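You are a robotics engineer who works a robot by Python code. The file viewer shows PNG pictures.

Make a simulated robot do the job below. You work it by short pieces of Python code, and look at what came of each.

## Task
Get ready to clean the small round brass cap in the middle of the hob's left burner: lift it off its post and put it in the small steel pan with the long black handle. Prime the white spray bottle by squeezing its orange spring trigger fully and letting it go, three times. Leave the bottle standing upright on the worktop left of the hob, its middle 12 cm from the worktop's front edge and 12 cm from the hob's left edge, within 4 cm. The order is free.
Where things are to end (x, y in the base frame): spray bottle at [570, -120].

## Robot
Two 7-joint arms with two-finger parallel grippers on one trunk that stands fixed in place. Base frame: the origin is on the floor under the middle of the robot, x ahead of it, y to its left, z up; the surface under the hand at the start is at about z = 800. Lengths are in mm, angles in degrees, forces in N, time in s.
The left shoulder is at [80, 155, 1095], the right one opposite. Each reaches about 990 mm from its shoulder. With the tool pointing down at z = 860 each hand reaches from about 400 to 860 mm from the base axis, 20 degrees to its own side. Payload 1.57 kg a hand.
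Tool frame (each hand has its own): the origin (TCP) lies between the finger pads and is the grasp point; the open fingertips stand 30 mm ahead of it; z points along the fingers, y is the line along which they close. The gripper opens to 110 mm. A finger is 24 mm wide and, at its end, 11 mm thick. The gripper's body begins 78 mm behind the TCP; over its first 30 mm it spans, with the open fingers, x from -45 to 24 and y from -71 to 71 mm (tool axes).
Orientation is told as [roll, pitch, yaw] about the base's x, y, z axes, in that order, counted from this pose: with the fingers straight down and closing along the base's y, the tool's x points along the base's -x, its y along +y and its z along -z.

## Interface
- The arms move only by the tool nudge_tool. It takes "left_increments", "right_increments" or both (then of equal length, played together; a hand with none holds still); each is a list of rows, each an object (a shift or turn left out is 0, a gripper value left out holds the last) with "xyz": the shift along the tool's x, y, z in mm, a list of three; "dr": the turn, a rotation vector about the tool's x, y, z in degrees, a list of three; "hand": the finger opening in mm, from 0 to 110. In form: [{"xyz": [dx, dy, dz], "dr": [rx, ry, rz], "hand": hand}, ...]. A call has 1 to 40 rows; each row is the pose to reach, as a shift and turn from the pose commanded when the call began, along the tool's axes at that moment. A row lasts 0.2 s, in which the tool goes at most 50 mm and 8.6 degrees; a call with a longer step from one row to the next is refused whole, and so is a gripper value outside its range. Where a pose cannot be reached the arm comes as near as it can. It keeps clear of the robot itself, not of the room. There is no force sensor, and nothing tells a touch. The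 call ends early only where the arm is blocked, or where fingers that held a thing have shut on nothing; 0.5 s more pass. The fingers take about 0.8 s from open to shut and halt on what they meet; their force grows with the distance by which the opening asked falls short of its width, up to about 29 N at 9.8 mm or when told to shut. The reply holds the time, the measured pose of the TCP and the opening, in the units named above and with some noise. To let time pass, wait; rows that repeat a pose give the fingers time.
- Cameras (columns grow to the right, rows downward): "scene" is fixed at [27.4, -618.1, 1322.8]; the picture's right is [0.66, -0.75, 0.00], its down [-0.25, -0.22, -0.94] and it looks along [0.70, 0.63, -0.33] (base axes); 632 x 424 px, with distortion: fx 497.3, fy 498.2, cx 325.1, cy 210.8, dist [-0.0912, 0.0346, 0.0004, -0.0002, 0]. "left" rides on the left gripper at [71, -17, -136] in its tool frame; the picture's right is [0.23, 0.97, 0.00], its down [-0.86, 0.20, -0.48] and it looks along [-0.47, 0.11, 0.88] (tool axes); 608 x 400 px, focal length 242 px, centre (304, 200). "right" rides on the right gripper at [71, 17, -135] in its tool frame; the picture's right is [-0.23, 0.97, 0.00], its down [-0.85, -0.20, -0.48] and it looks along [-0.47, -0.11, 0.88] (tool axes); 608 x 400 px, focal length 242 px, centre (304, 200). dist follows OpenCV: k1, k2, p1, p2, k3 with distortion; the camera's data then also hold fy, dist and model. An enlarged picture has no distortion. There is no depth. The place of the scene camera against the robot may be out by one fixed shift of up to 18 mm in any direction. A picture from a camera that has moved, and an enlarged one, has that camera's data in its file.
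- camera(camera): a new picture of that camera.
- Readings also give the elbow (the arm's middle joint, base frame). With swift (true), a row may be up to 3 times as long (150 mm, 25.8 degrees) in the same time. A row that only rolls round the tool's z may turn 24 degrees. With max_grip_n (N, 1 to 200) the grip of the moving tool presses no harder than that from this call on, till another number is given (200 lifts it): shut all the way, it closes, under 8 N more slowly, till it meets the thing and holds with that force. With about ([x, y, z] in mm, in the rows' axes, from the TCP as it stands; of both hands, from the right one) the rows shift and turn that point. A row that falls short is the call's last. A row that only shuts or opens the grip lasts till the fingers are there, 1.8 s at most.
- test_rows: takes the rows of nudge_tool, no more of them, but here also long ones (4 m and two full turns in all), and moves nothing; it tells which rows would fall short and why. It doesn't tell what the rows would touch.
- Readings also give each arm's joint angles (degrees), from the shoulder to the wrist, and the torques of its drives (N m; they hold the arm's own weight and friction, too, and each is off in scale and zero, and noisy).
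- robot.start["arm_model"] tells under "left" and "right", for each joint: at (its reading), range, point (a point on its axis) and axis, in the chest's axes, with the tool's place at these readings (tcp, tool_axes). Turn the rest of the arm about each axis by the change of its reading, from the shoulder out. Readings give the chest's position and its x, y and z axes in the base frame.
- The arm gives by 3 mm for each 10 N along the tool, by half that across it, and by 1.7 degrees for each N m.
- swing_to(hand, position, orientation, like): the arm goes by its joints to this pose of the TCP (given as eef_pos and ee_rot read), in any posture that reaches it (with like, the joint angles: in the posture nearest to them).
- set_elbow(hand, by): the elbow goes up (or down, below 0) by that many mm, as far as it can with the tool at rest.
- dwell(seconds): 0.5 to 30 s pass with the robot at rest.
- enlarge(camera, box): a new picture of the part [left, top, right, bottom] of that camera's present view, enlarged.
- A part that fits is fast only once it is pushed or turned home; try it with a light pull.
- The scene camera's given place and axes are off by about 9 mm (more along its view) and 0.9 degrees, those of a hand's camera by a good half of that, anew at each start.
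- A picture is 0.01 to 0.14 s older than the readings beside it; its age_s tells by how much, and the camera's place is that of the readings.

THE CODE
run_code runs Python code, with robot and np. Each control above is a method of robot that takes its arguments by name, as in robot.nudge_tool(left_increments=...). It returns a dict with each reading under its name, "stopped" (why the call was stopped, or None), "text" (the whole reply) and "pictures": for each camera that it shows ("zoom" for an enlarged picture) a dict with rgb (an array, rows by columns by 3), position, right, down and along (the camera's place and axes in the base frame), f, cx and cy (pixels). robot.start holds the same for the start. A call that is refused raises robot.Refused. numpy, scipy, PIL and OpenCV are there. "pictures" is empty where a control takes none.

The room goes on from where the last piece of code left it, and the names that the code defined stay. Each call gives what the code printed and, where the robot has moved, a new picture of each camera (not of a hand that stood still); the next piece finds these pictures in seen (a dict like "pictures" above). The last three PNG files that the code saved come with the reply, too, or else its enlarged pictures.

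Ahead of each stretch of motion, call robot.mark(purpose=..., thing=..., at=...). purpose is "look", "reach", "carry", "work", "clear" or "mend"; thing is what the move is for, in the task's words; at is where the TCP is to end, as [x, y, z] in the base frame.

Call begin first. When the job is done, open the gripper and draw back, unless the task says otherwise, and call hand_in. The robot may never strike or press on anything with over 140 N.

Request:
begin()

```text
The code runs in /workdir/runs/start0.
time: 0.0
left_eef_pos: [455.5, 235.3, 1156.9]
left_ee_rot: [0.1, 0.0, 0.0]
left_gripper_width: 110.2
left_joint angles: [4.0, -0.9, -0.6, 110.0, -9.7, 70.3, -1.3]
left_joint torques: [-1.36, -9.58, 1.51, -8.82, -0.02, 0.01, 0.09]
left_elbow: [112.6, 221.2, 1482.4]
right_eef_pos: [586.2, -252.7, 1132.8]
right_ee_rot: [0.0, 0.1, 0.0]
right_gripper_width: 110.1
right_joint angles: [5.5, 18.5, -0.4, 88.6, -9.4, 72.1, -3.0]
right_joint torques: [-2.49, -15.62, 1.96, -9.39, 0.06, 0.06, 0.01]
right_elbow: [240.3, -225.8, 1448.3]
chest position: [83.3, -0.9, 1094.7]
chest axes: [[1.0, 0.0, -0.0028], [0.0, 1.0, 0.0], [0.0028, 0.0, 1.0]]
at 0 s; pictures: scene, right, left
```

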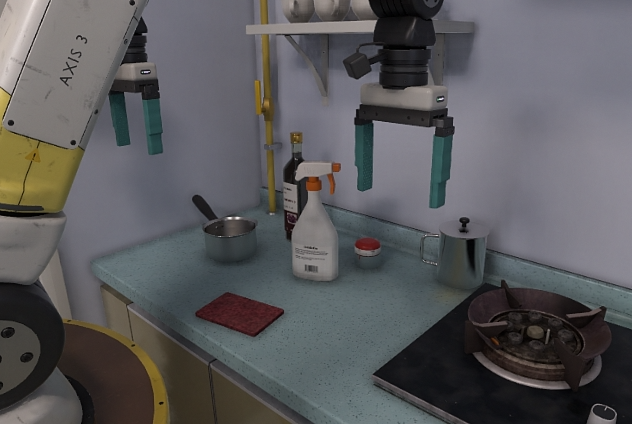

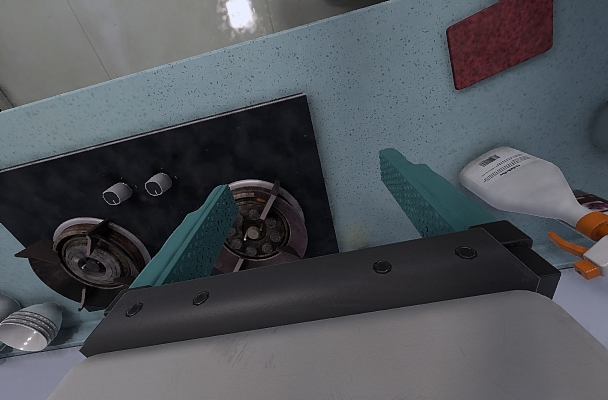

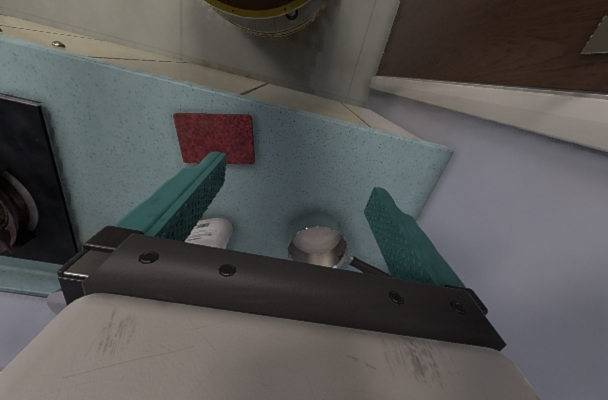

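```python
import numpy as np, json
from PIL import Image
print(robot.start.keys())
print(robot.start['arm_model'])
for k,p in robot.start['pictures'].items():
    print(k,{a:(b if a!='rgb' else b.shape) for a,b in p.items()})
r=robot.enlarge(camera='scene',box=[270,140,370,290]); z1=r['pictures']['zoom']; print(r['text'])
r=robot.enlarge(camera='scene',box=[460,270,620,390]); z2=r['pictures']['zoom']
r=robot.enlarge(camera='scene',box=[170,180,290,280]); z3=r['pictures']['zoom']
```

```text
dict_keys(['stopped', 'text', 'time', 'left_eef_pos', 'left_ee_rot', 'left_gripper_width', 'left_joint angles', 'left_joint torques', 'left_elbow', 'right_eef_pos', 'right_ee_rot', 'right_gripper_width', 'right_joint angles', 'right_joint torques', 'right_elbow', 'chest position', 'chest axes', 'pictures', 'arm_model'])
{'left': {'at': [3.95, -0.92, -0.62, 110.04, -9.72, 70.29, -1.33], 'range': [[-129.0, 129.0], [-84.0, 118.0], [-147.0, 147.0], [2.0, 147.0], [-164.0, 164.0], [-115.0, 115.0], [-172.0, 172.0]], 'point': [[-2.6, 131.1, -147.7], [-3.0, 155.0, 0.3], [-5.2, 173.7, 116.5], [28.1, 220.2, 387.7], [145.5, 229.5, 386.5], [368.4, 234.7, 307.8], [368.7, 234.7, 237.8]], 'axis': [[-0.0027, 0.1593, 0.9872], [-0.0685, 0.9849, -0.1592], [0.0187, -0.1582, -0.9872], [-0.0793, 0.9841, -0.1592], [-0.9427, -0.0221, 0.3329], [-0.0235, 0.9997, -0.0001], [-0.0047, 0.0, 1.0]], 'slides': [False, False, False, False, False, False, False], 'tcp': [369.6, 234.7, 64.8], 'tool_axes': [[-1.0, -0.0002, -0.0047], [-0.0002, 1.0, 0.0], [0.0047, 0.0, -1.0]]}, 'right': {'at': [5.5, 18.48, -0.4, 88.6, -9.45, 72.1, -3.04], 'range': [[-129.0, 129.0], [-84.0, 118.0], [-147.0, 147.0], [2.0, 147.0], [-164.0, 164.0], [-115.0, 115.0], [-172.0, 172.0]], 'point': [[-2.6, -131.1, -147.7], [-3.0, -155.0, 0.3], [33.8,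 -176.3, 110.0], [156.1, -227.7, 353.5], [273.2, -240.3, 355.9], [498.3, -252.3, 284.3], [498.6, -252.3, 214.3]], 'axis': [[0.0027, 0.1593, -0.9872], [0.0954, 0.9827, 0.1588], [0.313, -0.1811, 0.9323], [0.102, 0.9824, 0.1565], [0.9516, -0.0506, -0.303], [0.0531, 0.9986, 0.0001], [0.0046, -0.0001, -1.0]], 'slides': [False, False, False, False, False, False, False], 'tcp': [499.4, -252.3, 41.3], 'tool_axes': [[-1.0, 0.0, -0.0046], [0.0, 1.0, -0.0001], [0.0046, -0.0001, -1.0]]}}
scene {'position': array([  27.4, -618.1, 1322.8]), 'right': array([ 0.6646, -0.7472,  0.    ]), 'down': array([-0.2499, -0.2223, -0.9424]), 'along': array([ 0.7042,  0.6263, -0.3344]), 'f': 497.3, 'cx': 325.1, 'cy': 210.8, 'fy': 498.2, 'dist': array([-0.0912,  0.0346,  0.0004, -0.0002,  0.    ]), 'model': 'radial', 'age_s': 0.043, 'rgb': (424, 632, 3)}
right {'position': array([ 514.2, -235.4, 1269.5]), 'right': array([ 0.2266,  0.9739, -0.0013]), 'down': array([ 0.8557, -0.1984,  0.4779]), 'along': array([ 0.4653, -0.1095, -0.8784]), 'f': 241.7, 'cx': 304.0, 'cy': 200.0, 'age_s': 0.046, 'rgb': (400, 608, 3)}
left {'position': array([ 383.9,  216.8, 1293. ]), 'right': array([-0.2271,  0.9739,  0.001 ]), 'down': array([0.8556, 0.199 , 0.4779]), 'along': array([ 0.4652,  0.1093, -0.8784]), 'f': 241.7, 'cx': 304.0, 'cy': 200.0, 'age_s': 0.04, 'rgb': (400, 608, 3)}
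2.81 times; it has an f, cx and cy of its own
at 0 s; pictures: 002_zoom.png, 003_zoom.png, 004_zoom.png
```

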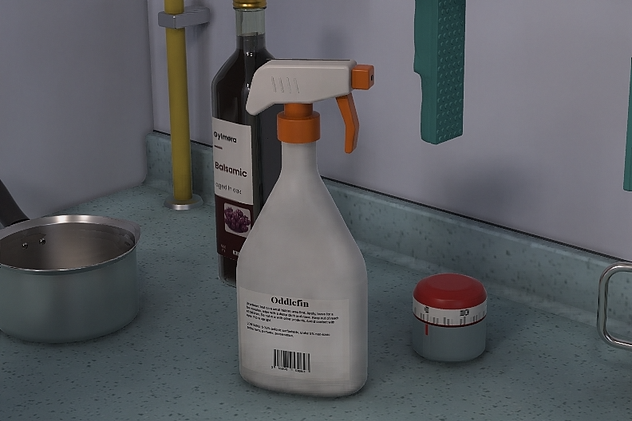

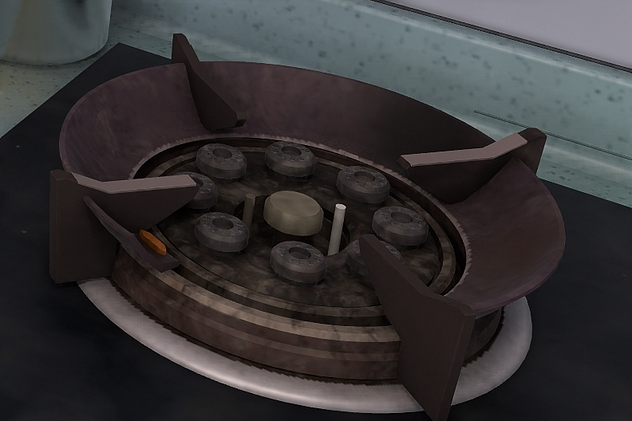

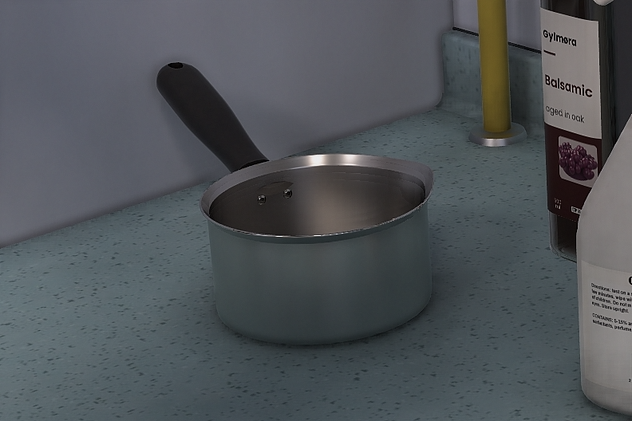

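```python
import cv2
def ray(p,u,v):
    if 'dist' in p and p.get('dist') is not None and np.any(np.array(p['dist'])!=0):
        K=np.array([[p['f'],0,p['cx']],[0,p.get('fy',p['f']),p['cy']],[0,0,1]])
        x,y=cv2.undistortPoints(np.array([[[u,v]]],float),K,np.array(p['dist'],float))[0,0]
    else:
        x=(u-p['cx'])/p['f']; y=(v-p['cy'])/p.get('fy',p['f'])
    d=np.array(p['right'])*x+np.array(p['down'])*y+np.array(p['along'])
    return np.array(p['position'],float),d/np.linalg.norm(d)
def onz(p,u,v,z):
    o,d=ray(p,u,v); return o+d*(z-o[2])/d[2]
def tri(*obs):
    A=np.zeros((3,3));b=np.zeros(3);rs=[]
    for p,u,v in obs:
        o,d=ray(p,u,v);M=np.eye(3)-np.outer(d,d);A+=M;b+=M@o;rs.append((o,M))
    X=np.linalg.solve(A,b)
    return X.round(1),[round(float(np.linalg.norm(M@(X-o))),1) for o,M in rs]
def proj(p,X):
    X=np.array(X,float)-p['position']
    z=X@p['along'];x=X@p['right']/z;y=X@p['down']/z
    if 'dist' in p and p.get('dist') is not None:
        k1,k2,p1,p2,k3=p['dist'];r2=x*x+y*y;s=1+k1*r2+k2*r2*r2+k3*r2**3
        x,y=x*s+2*p1*x*y+p2*(r2+2*x*x),y*s+p1*(r2+2*y*y)+2*p2*x*y
    return np.array([p['cx']+p['f']*x,p['cy']+p.get('fy',p['f'])*y]).T
def zoom(c,box):
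    return robot.enlarge(camera=c,box=box)['pictures']['zoom']
S0=robot.start['pictures']
print({a:b for a,b in z1.items() if a!='rgb'})
z4=zoom('right',[200,170,320,280])
z5=zoom('right',[448,130,608,290])
z6=zoom('left',[270,205,400,290])
```

```text
{'position': array([  27.4, -618.1, 1322.8]), 'right': array([ 0.6646, -0.7472,  0.    ]), 'down': array([-0.2499, -0.2223, -0.9424]), 'along': array([ 0.7042,  0.6263, -0.3344]), 'f': 1395.3, 'cx': 330.3, 'cy': 198.8, 'age_s': 0.043}
at 0 s; pictures: 005_zoom.png, 006_zoom.png, 007_zoom.png
```

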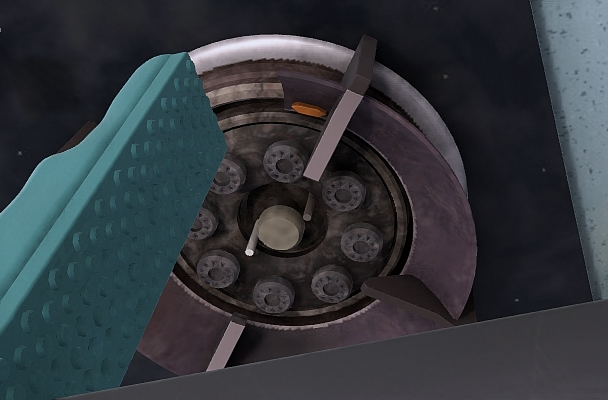

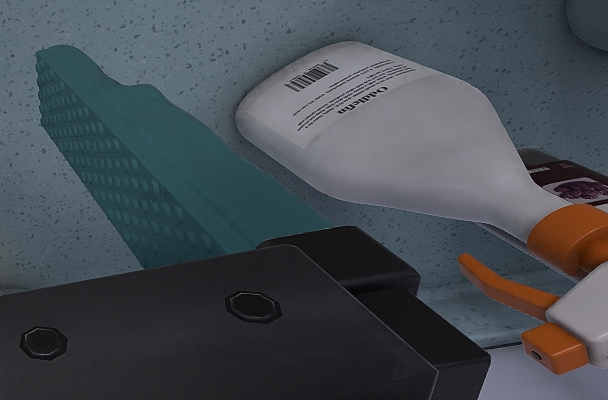

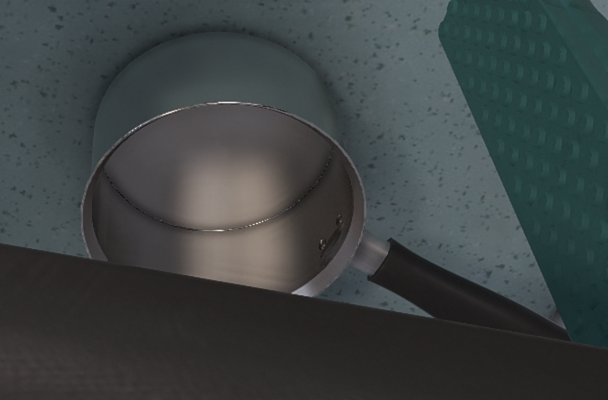

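```python
sc,R0,L0=S0['scene'],S0['right'],S0['left']
print('cap',tri((z2,293,208),(z4,281,230)))
print('elec',tri((z2,340,207),(z4,249,253)))
print('pin',tri((z2,250,197),(z4,307,218)))
print('trig tip',tri((z1,349,151),(z5,462,257)))
print('nozzle',tri((z1,371,76),(z5,537,356)))
print('hob corner',tri((sc,373,375),(R0,305,94),(L0,41,102)),tri((R0,305,94),(L0,41,102)))
print('sponge',tri((sc,254,334),(R0,446,28),(L0,174,114)),tri((R0,446,28),(L0,174,114)))
print('sponge',tri((sc,284,310),(R0,456,90),(L0,184,163)),tri((R0,456,90),(L0,184,163)))
print('sponge',tri((sc,227,293),(R0,552,47),(L0,255,163)),tri((R0,552,47),(L0,255,163)))
print('barcode',tri((z1,291,360),(z5,311,75)))
print('rivet',tri((z3,262,199),(z6,339,222)),tri((z3,288,193),(z6,322,247)))
print('tip grate',tri((z2,194,181),(z4,312,178)))
print('tip grate',tri((z2,403,161),(z4,239,320)))
print('tip grate',tri((z2,241,119),(z4,364,287)))
z7=zoom('scene',[285,150,355,205])
z8=zoom('scene',[500,305,570,355])
z9=zoom('right',[225,205,285,260])
```

```text
cap (array([ 789.9, -411. ,  856. ]), [3.2, 3.2])
elec (array([ 796.4, -431.1,  862.5]), [2.5, 2.5])
pin (array([ 783.4, -392.4,  857.9]), [2.6, 2.6])
trig tip (array([ 773.4,   31.7, 1010.6]), [3.8, 3.8])
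nozzle (array([ 782.9,   18.4, 1068.1]), [3.3, 3.3])
hob corner (array([ 552. , -244.4,  818.2]), [7.1, 1.3, 6.6]) (array([ 549.9, -243.8,  813. ]), [2.6, 2.6])
sponge (array([513.7,  -8.3, 811.8]), [3.8, 3.5, 2.3]) (array([512.2,  -7.1, 810. ]), [2.0, 2.0])
sponge (array([608.6,  11.2, 812.8]), [3.3, 3.5, 1.6]) (array([607.1,  12.5, 812.9]), [2.1, 2.1])
sponge (array([577.6, 155.3, 811.2]), [5.2, 3.8, 1.8]) (array([575. , 156.9, 813.1]), [0.6, 0.6])
barcode (array([737.1,  58.8, 843.2]), [3.8, 3.8])
rivet (array([736.8, 392.4, 849.8]), [1.5, 1.5]) (array([754.4, 389. , 849.7]), [1.3, 1.3])
tip grate (array([ 747.7, -375.4,  876.5]), [3.4, 3.4])
tip grate (array([ 831.8, -446.8,  877.8]), [3.2, 3.2])
tip grate (array([ 826.7, -369.2,  874.1]), [2.6, 2.6])
at 0 s; pictures: 008_zoom.png, 009_zoom.png, 010_zoom.png
```

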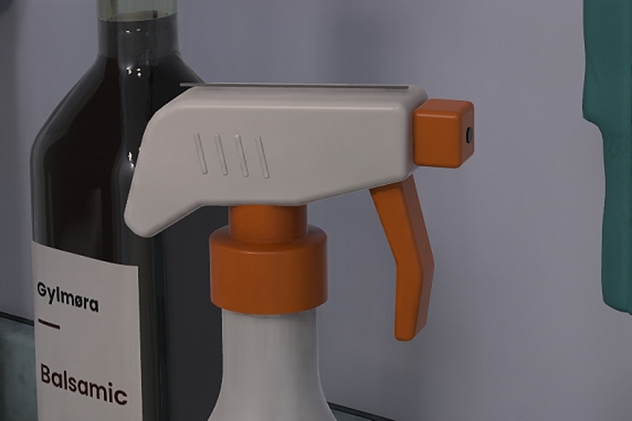

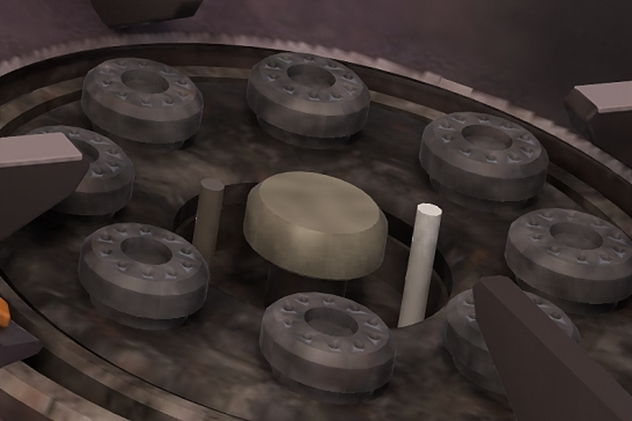

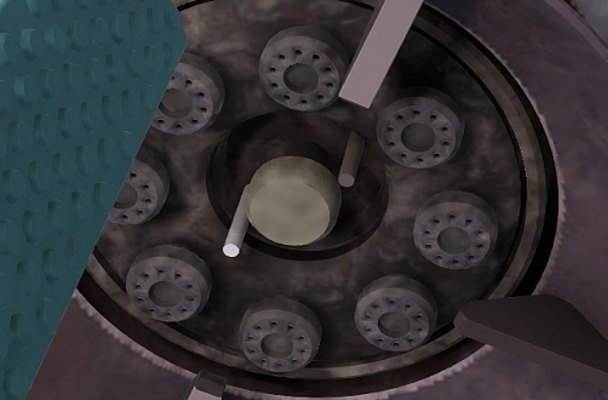

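```python
from scipy.spatial.transform import Rotation as Rot, Slerp
import time
RB=np.diag([-1.,1,-1])
def Rof(rpy): return Rot.from_euler('xyz',rpy,degrees=True).as_matrix()@RB
def rpyof(R): return Rot.from_matrix(R@RB).as_euler('xyz',degrees=True)
def mosaic(c,n=4):
    base=robot.camera(camera=c); p=base['pictures'][c]
    H,W=p['rgb'].shape[:2]
    f=p['f']*n; cx=p['cx']*n; cy=p['cy']*n
    out=np.zeros((H*n,W*n,3),np.uint8)
    tiles=[]
    for i in range(n):
        for j in range(n):
            z=zoom(c,[int(W*j/n),int(H*i/n),int(W*(j+1)/n),int(H*(i+1)/n)])
            s=f/z['f']
            M=np.array([[s,0,cx-s*z['cx']],[0,s,cy-s*z['cy']]])
            w=cv2.warpAffine(z['rgb'],M,(W*n,H*n),flags=cv2.INTER_LINEAR,borderMode=cv2.BORDER_REPLICATE)
            m=cv2.warpAffine(np.ones(z['rgb'].shape[:2],np.uint8),M,(W*n,H*n),flags=cv2.INTER_NEAREST)>0
            out[m]=w[m]; tiles.append(z)
    d={k:np.mean([t[k] for t in tiles],axis=0) for k in ['position','right','down','along']}
    d.update(f=f,cx=cx,cy=cy,rgb=out,tiles=[(t['f'],t['cx'],t['cy'],t['position']) for t in tiles],reply={k:v for k,v in base.items() if k!='pictures'})
    return d
t=time.time()
MR0=mosaic('right'); print(time.time()-t, MR0['tiles'][:5], MR0['reply'])
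ML0=mosaic('left'); MS0=mosaic('scene')
for n,m in [('MR0',MR0),('ML0',ML0),('MS0',MS0)]: Image.fromarray(m['rgb']).save(n+'.png')
```

```text
9.020917415618896 [(966.9, 1216.0, 800.0, array([ 514.2, -235.4, 1269.5])), (966.9, 608.0, 800.0, array([ 514.2, -235.4, 1269.5])), (966.9, 0.0, 800.0, array([ 514.2, -235.4, 1269.5])), (966.9, -608.0, 800.0, array([ 514.2, -235.4, 1269.5])), (966.9, 1216.0, 400.0, array([ 514.2, -235.4, 1269.5]))] {'stopped': None, 'text': 'taken', 'taken': ''}
at 0 s; pictures: none, as the robot has not moved
```

View /workdir/runs/start0/MS0.png

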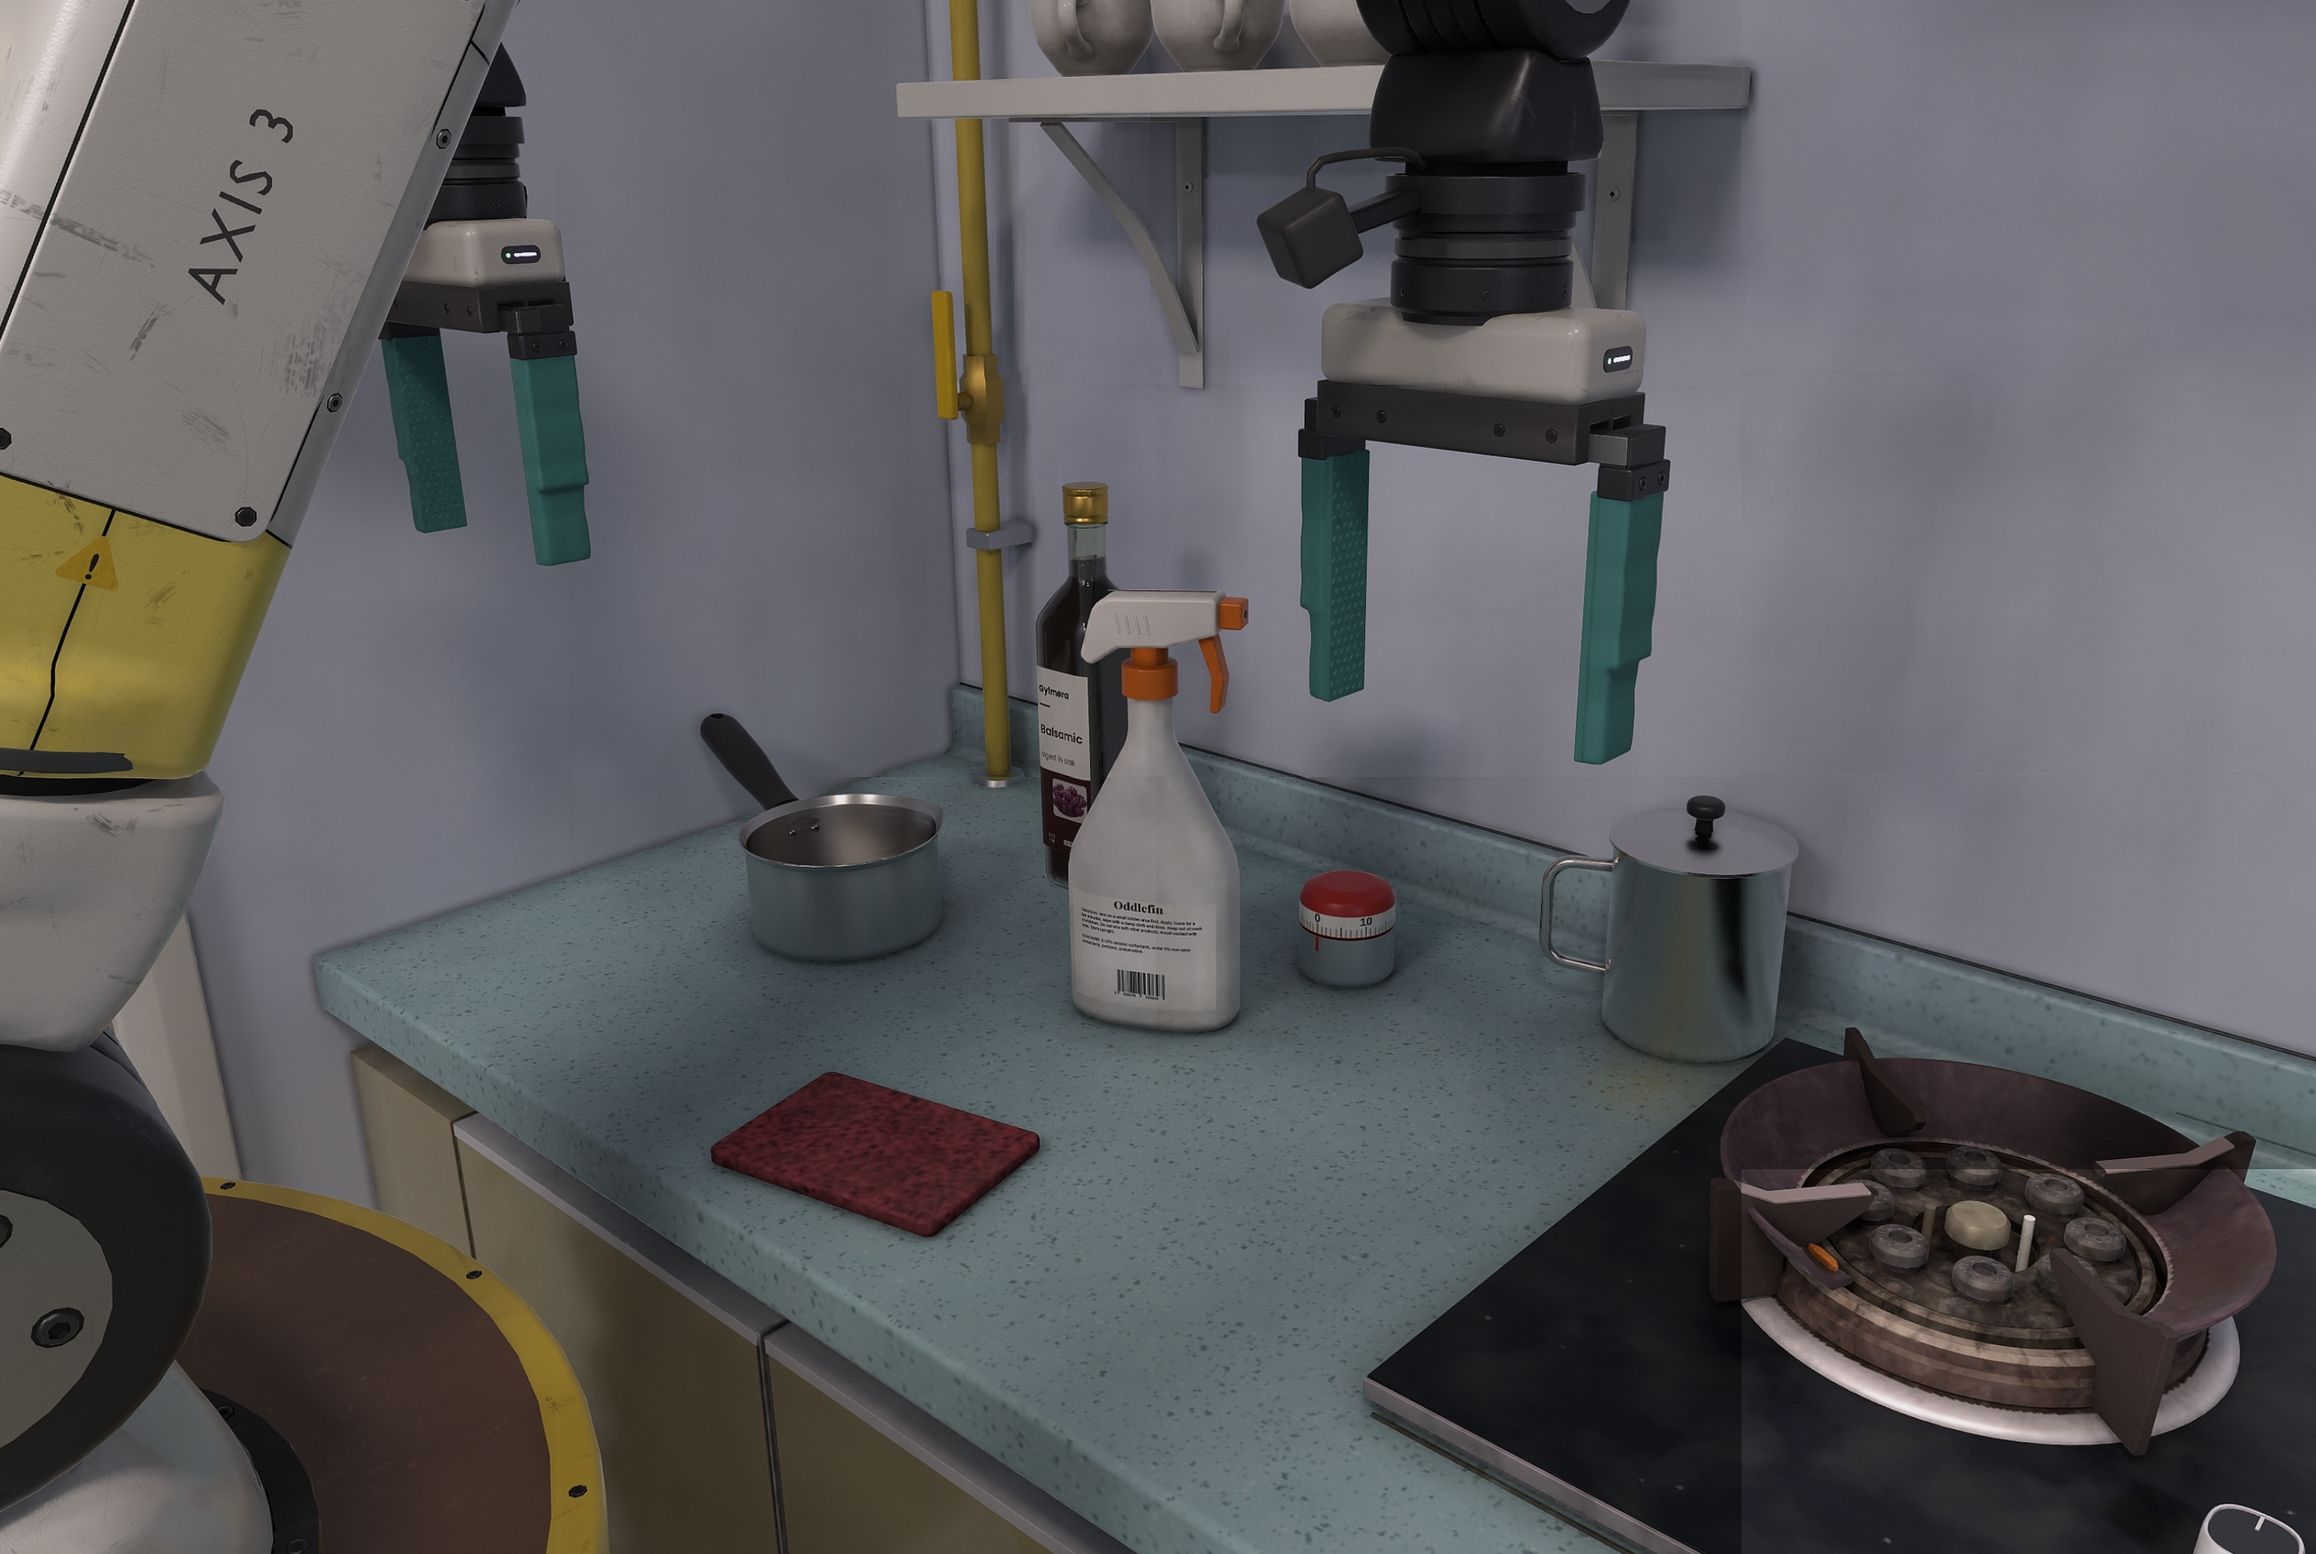

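View /workdir/runs/start0/MR0.png

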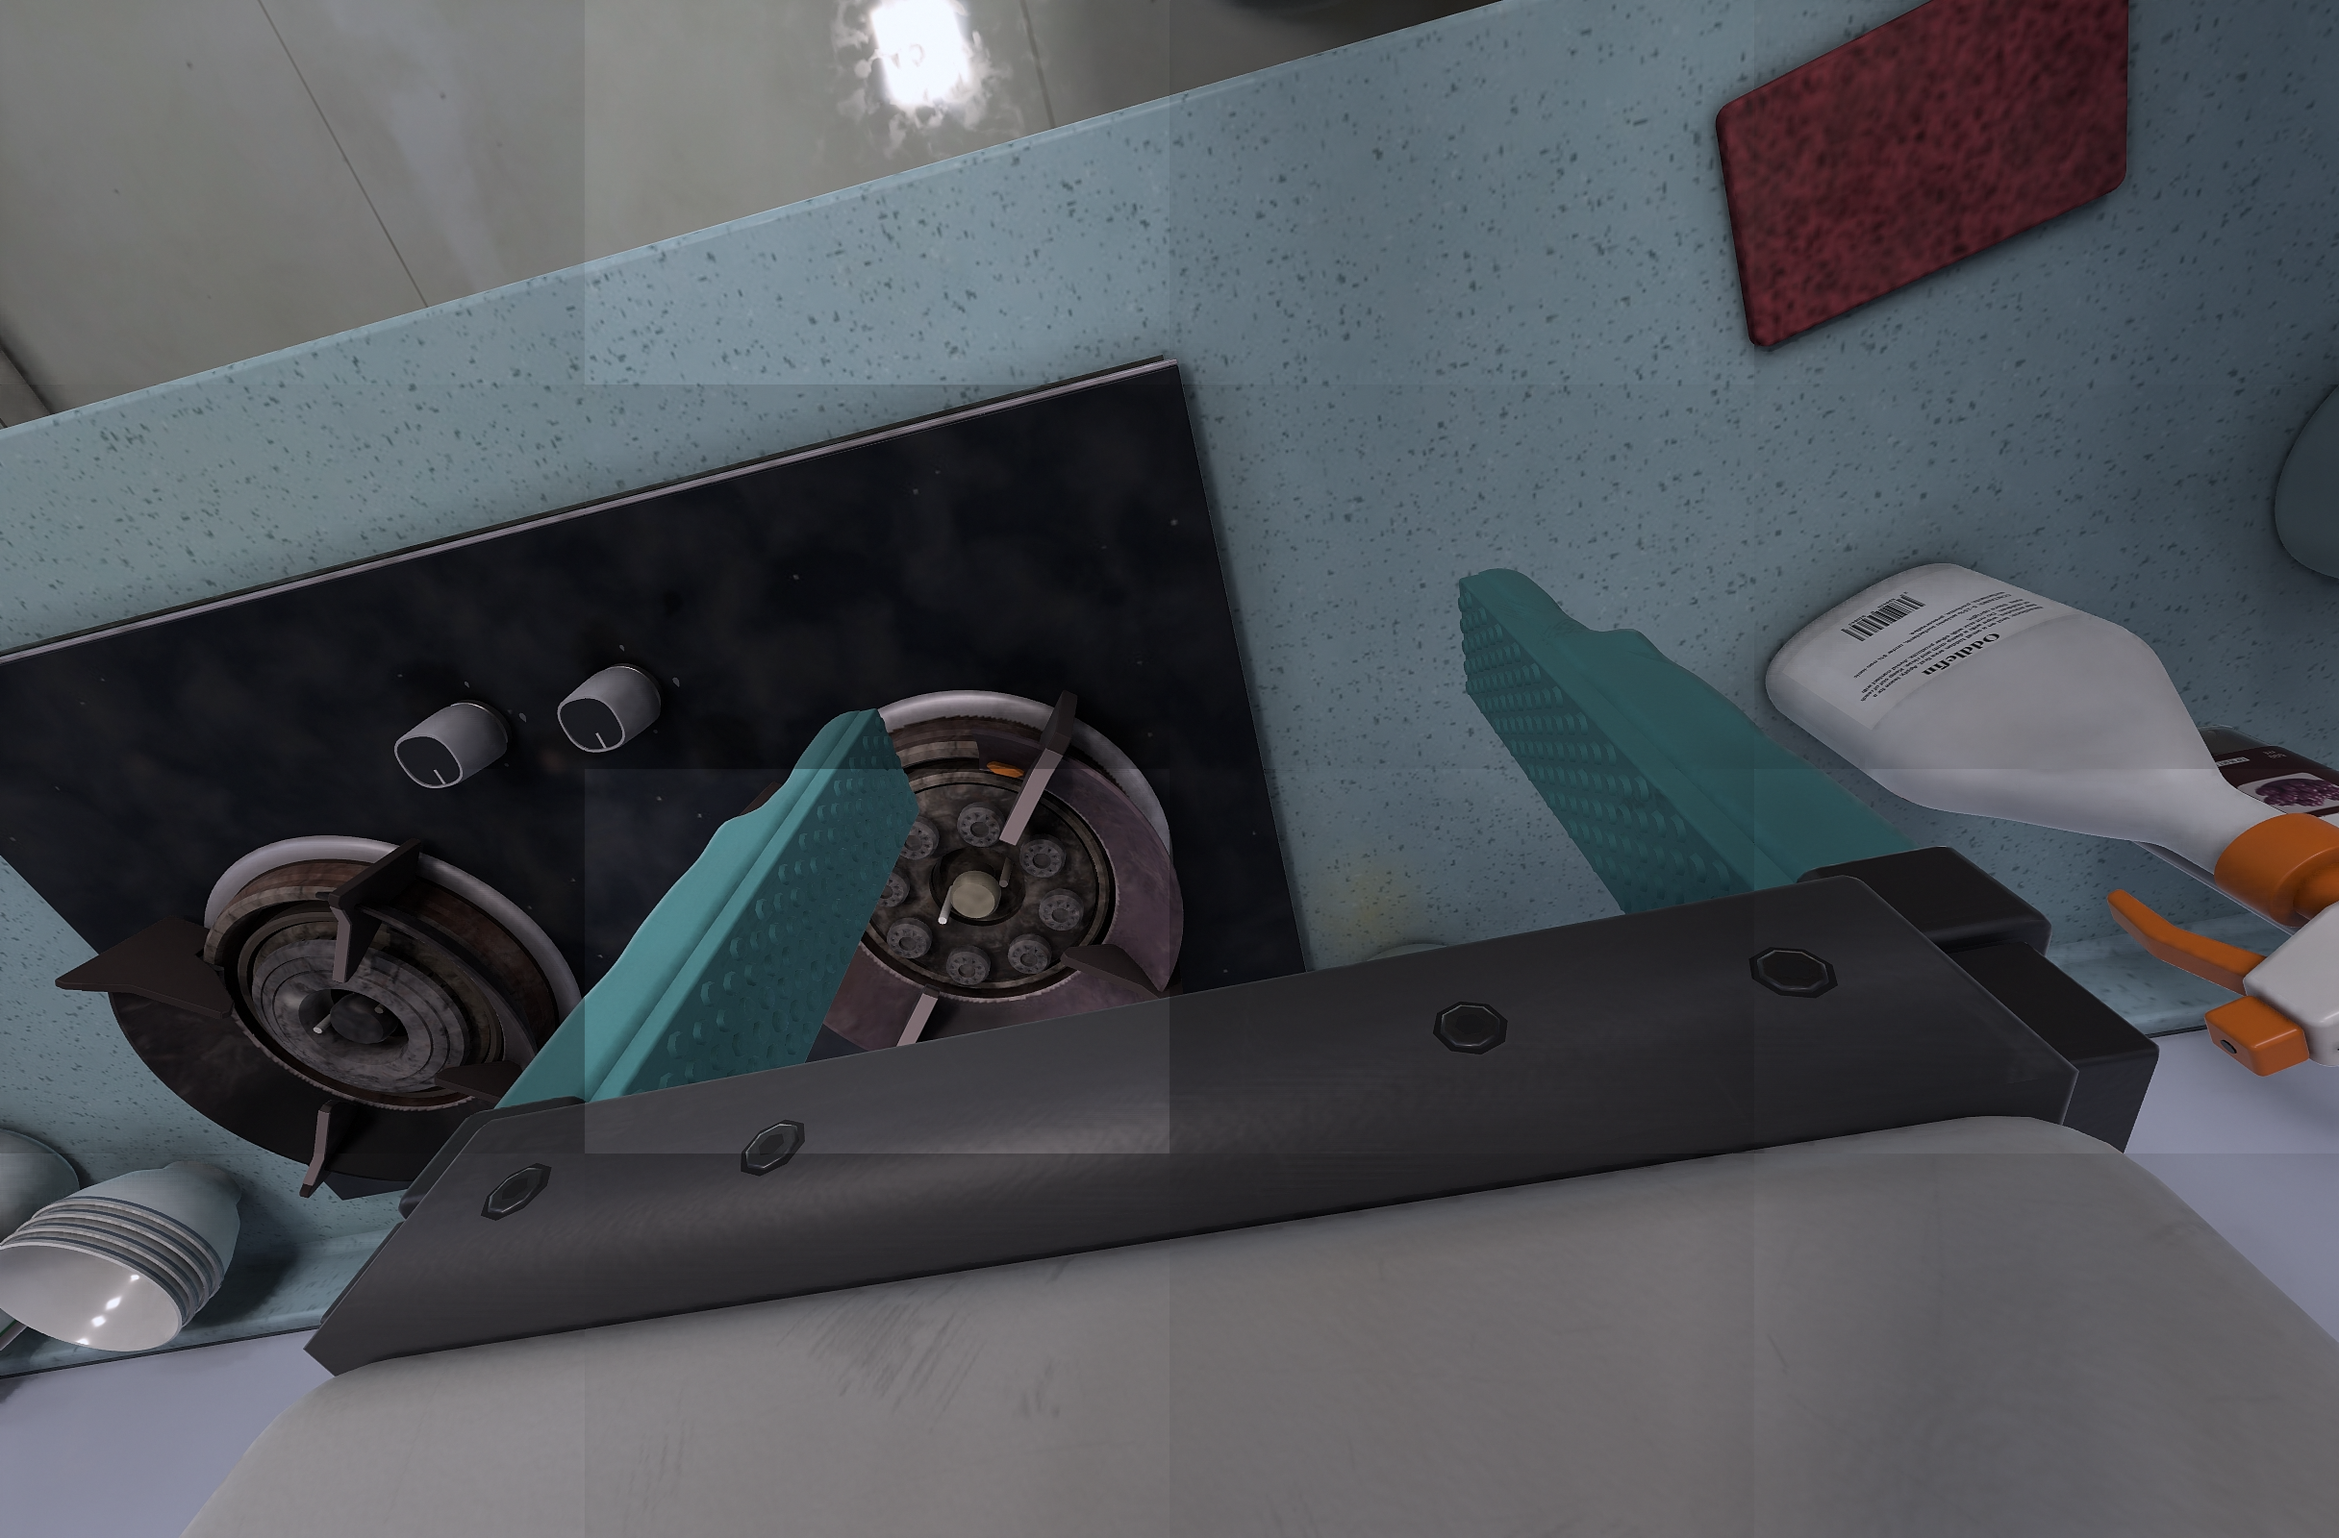

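View /workdir/runs/start0/ML0.png

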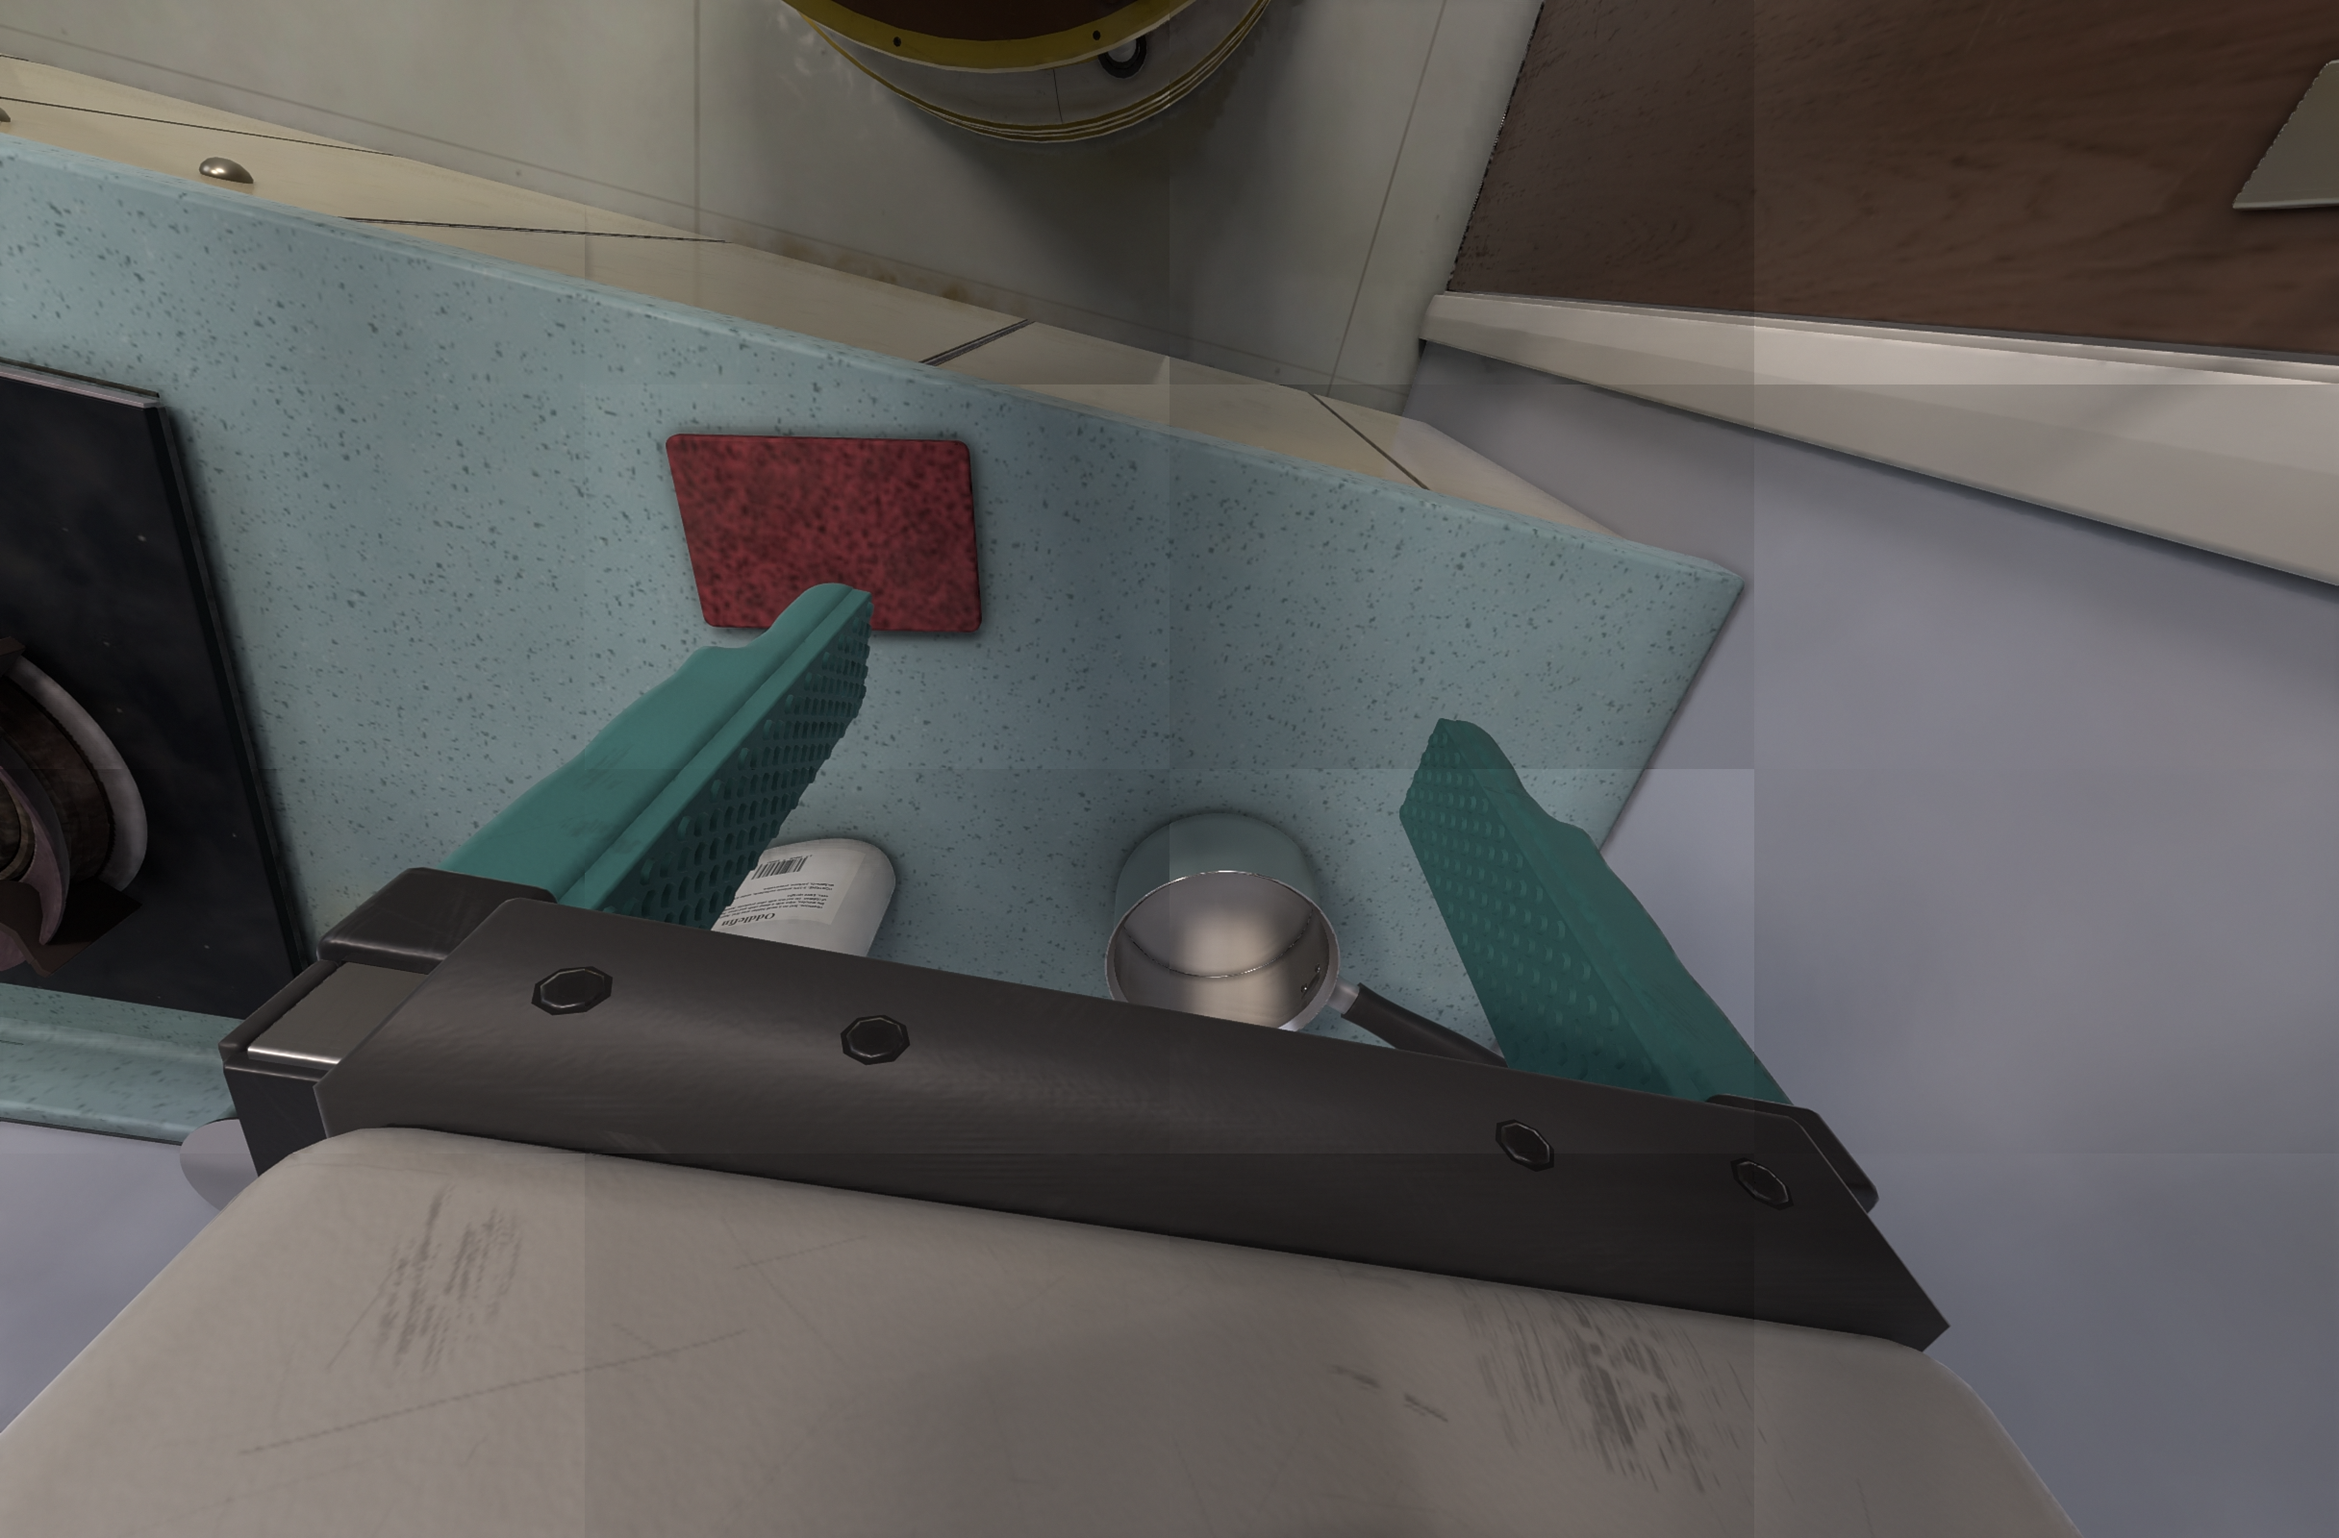

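```python
from scipy.optimize import least_squares
MS0['cam']='scene';MR0['cam']='right';ML0['cam']='left'
CAL={'scene':np.zeros(6),'right':np.zeros(6),'left':np.zeros(6)}
def cor(p,c=None,cal=None,extra=None):
    c=c or p['cam']; e=(cal or CAL)[c].copy()
    if extra is not None: e=e+extra
    elif 'extra' in p: e=e+p['extra']
    A=np.array([p['right'],p['down'],p['along']]).T
    U,_,Vt=np.linalg.svd(A);A=U@Vt
    B=A@Rot.from_rotvec(np.radians(e[3:])).as_matrix()
    q=dict(p);q.update(position=p['position']+A@e[:3],right=B[:,0],down=B[:,1],along=B[:,2]);return q
def ortho(p,z,x0,x1,y0,y1,s=1.0):
    xs=np.arange(x1,x0,-s);ys=np.arange(y1,y0,-s)
    X,Y=np.meshgrid(xs,ys,indexing='ij')
    P=np.stack([X.ravel(),Y.ravel(),np.full(X.size,z)],1)
    uv=proj(p,P)-0.5
    uv[(P-p['position'])@p['along']<10]=-10
    uv=uv.reshape(X.shape+(2,)).astype(np.float32)
    return cv2.remap(p['rgb'],uv[...,0],uv[...,1],cv2.INTER_LINEAR)
def planematch(a,b,z=800,box=(455,950,-900,600),s=0.7,hw=28,sr=36,th=0.55):
    ca,cb=cor(a),cor(b)
    def hp(im):
        g=np.log(cv2.cvtColor(im,cv2.COLOR_RGB2GRAY).astype(np.float32)+5)
        return cv2.GaussianBlur(g,(0,0),1.2)-cv2.GaussianBlur(g,(0,0),5)
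    oa,ob=ortho(ca,z,*box,s),ortho(cb,z,*box,s)
    def msk(o):
        f=cv2.GaussianBlur(o,(0,0),3).astype(float)+1
        r=f[...,1]/f[...,0]
        return (r>1.04)&(r<1.45)&(f[...,1]>50)
    A,B=hp(oa),hp(ob);ma,mb=msk(oa),msk(ob);out=[]
    for i in range(hw+2,A.shape[0]-hw-2,45):
        for j in range(hw+2,A.shape[1]-hw-2,45):
            if not ma[i-hw:i+hw+1,j-hw:j+hw+1].all():continue
            i0,j0=max(0,i-hw-sr),max(0,j-hw-sr)
            r=cv2.matchTemplate(B[i0:i+hw+sr+1,j0:j+hw+sr+1],A[i-hw:i+hw+1,j-hw:j+hw+1],cv2.TM_CCOEFF_NORMED)
            _,m,_,(v,u)=cv2.minMaxLoc(r)
            if m<th or u in(0,r.shape[0]-1) or v in(0,r.shape[1]-1):continue
            if not mb[i0+u:i0+u+2*hw+1,j0+v:j0+v+2*hw+1].all():continue
            du=0.5*(r[u-1,v]-r[u+1,v])/(r[u-1,v]-2*m+r[u+1,v]);dv=0.5*(r[u,v-1]-r[u,v+1])/(r[u,v-1]-2*m+r[u,v+1])
            Pa=np.array([box[1]-i*s,box[3]-j*s,z]);Pb=np.array([box[1]-(i0+u+du+hw)*s,box[3]-(j0+v+dv+hw)*s,z])
            out.append((proj(ca,Pa),proj(cb,Pb),Pb-Pa,m))
    return out
V={'S0':MS0,'R0':MR0,'L0':ML0}
PM={}
for a,b in [('S0','R0'),('S0','L0'),('R0','L0')]:
    PM[a,b]=planematch(V[a],V[b]);d=np.array([m[2] for m in PM[a,b]]);print(a,b,len(d),np.median(d,0),d.std(0))
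ks=2528/2337;kh=2432/2380
st=robot.start
def tool(r,h): return np.array(r[h+'_eef_pos'],float),Rof(r[h+'_ee_rot'])
pR,RR=tool(st,'right');pL,RL=tool(st,'left')
for nm,M,p,R in [('S',MS0,pR,RR),('S',MS0,pL,RL),('R',MR0,pR,RR),('L',ML0,pL,RL)]:
    k=ks if nm=='S' else kh
    print(nm,[(proj(M,p+R@np.array(q))/k).round(0) for q in [(12,55,30),(-12,55,30),(12,-55,30),(-12,-55,30)]])
print(RR.T@(MR0['position']-pR),RL.T@(ML0['position']-pL))
za=zoom('scene',[345,150,385,200]);zb=zoom('scene',[420,170,460,220])
```

```text
S0 R0 97 [-10.94628906   0.38861084   0.        ] [6.52975307 2.27455173 0.        ]
S0 L0 134 [-6.1081543  -4.43367004  0.        ] [4.02795041 4.51584897 0.        ]
R0 L0 74 [ 3.02523804 -7.81825256  0.        ] [0.68745665 1.36704739 0.        ]
S [array([1328.,  721.]), array([1364.,  708.]), array([1572.,  784.]), array([1607.,  768.])]
S [array([405., 539.]), array([450., 531.]), array([517., 572.]), array([563., 564.])]
R [array([1471.,  584.]), array([1482.,  703.]), array([896., 710.]), array([940., 815.])]
L [array([1492.,  711.]), array([1448.,  816.]), array([916., 584.]), array([904., 704.])]
[  72.23847673   17.3        -136.57412815] [  71.6         -18.26243263 -136.13208128]
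at 0 s; pictures: 062_zoom.png, 063_zoom.png
```

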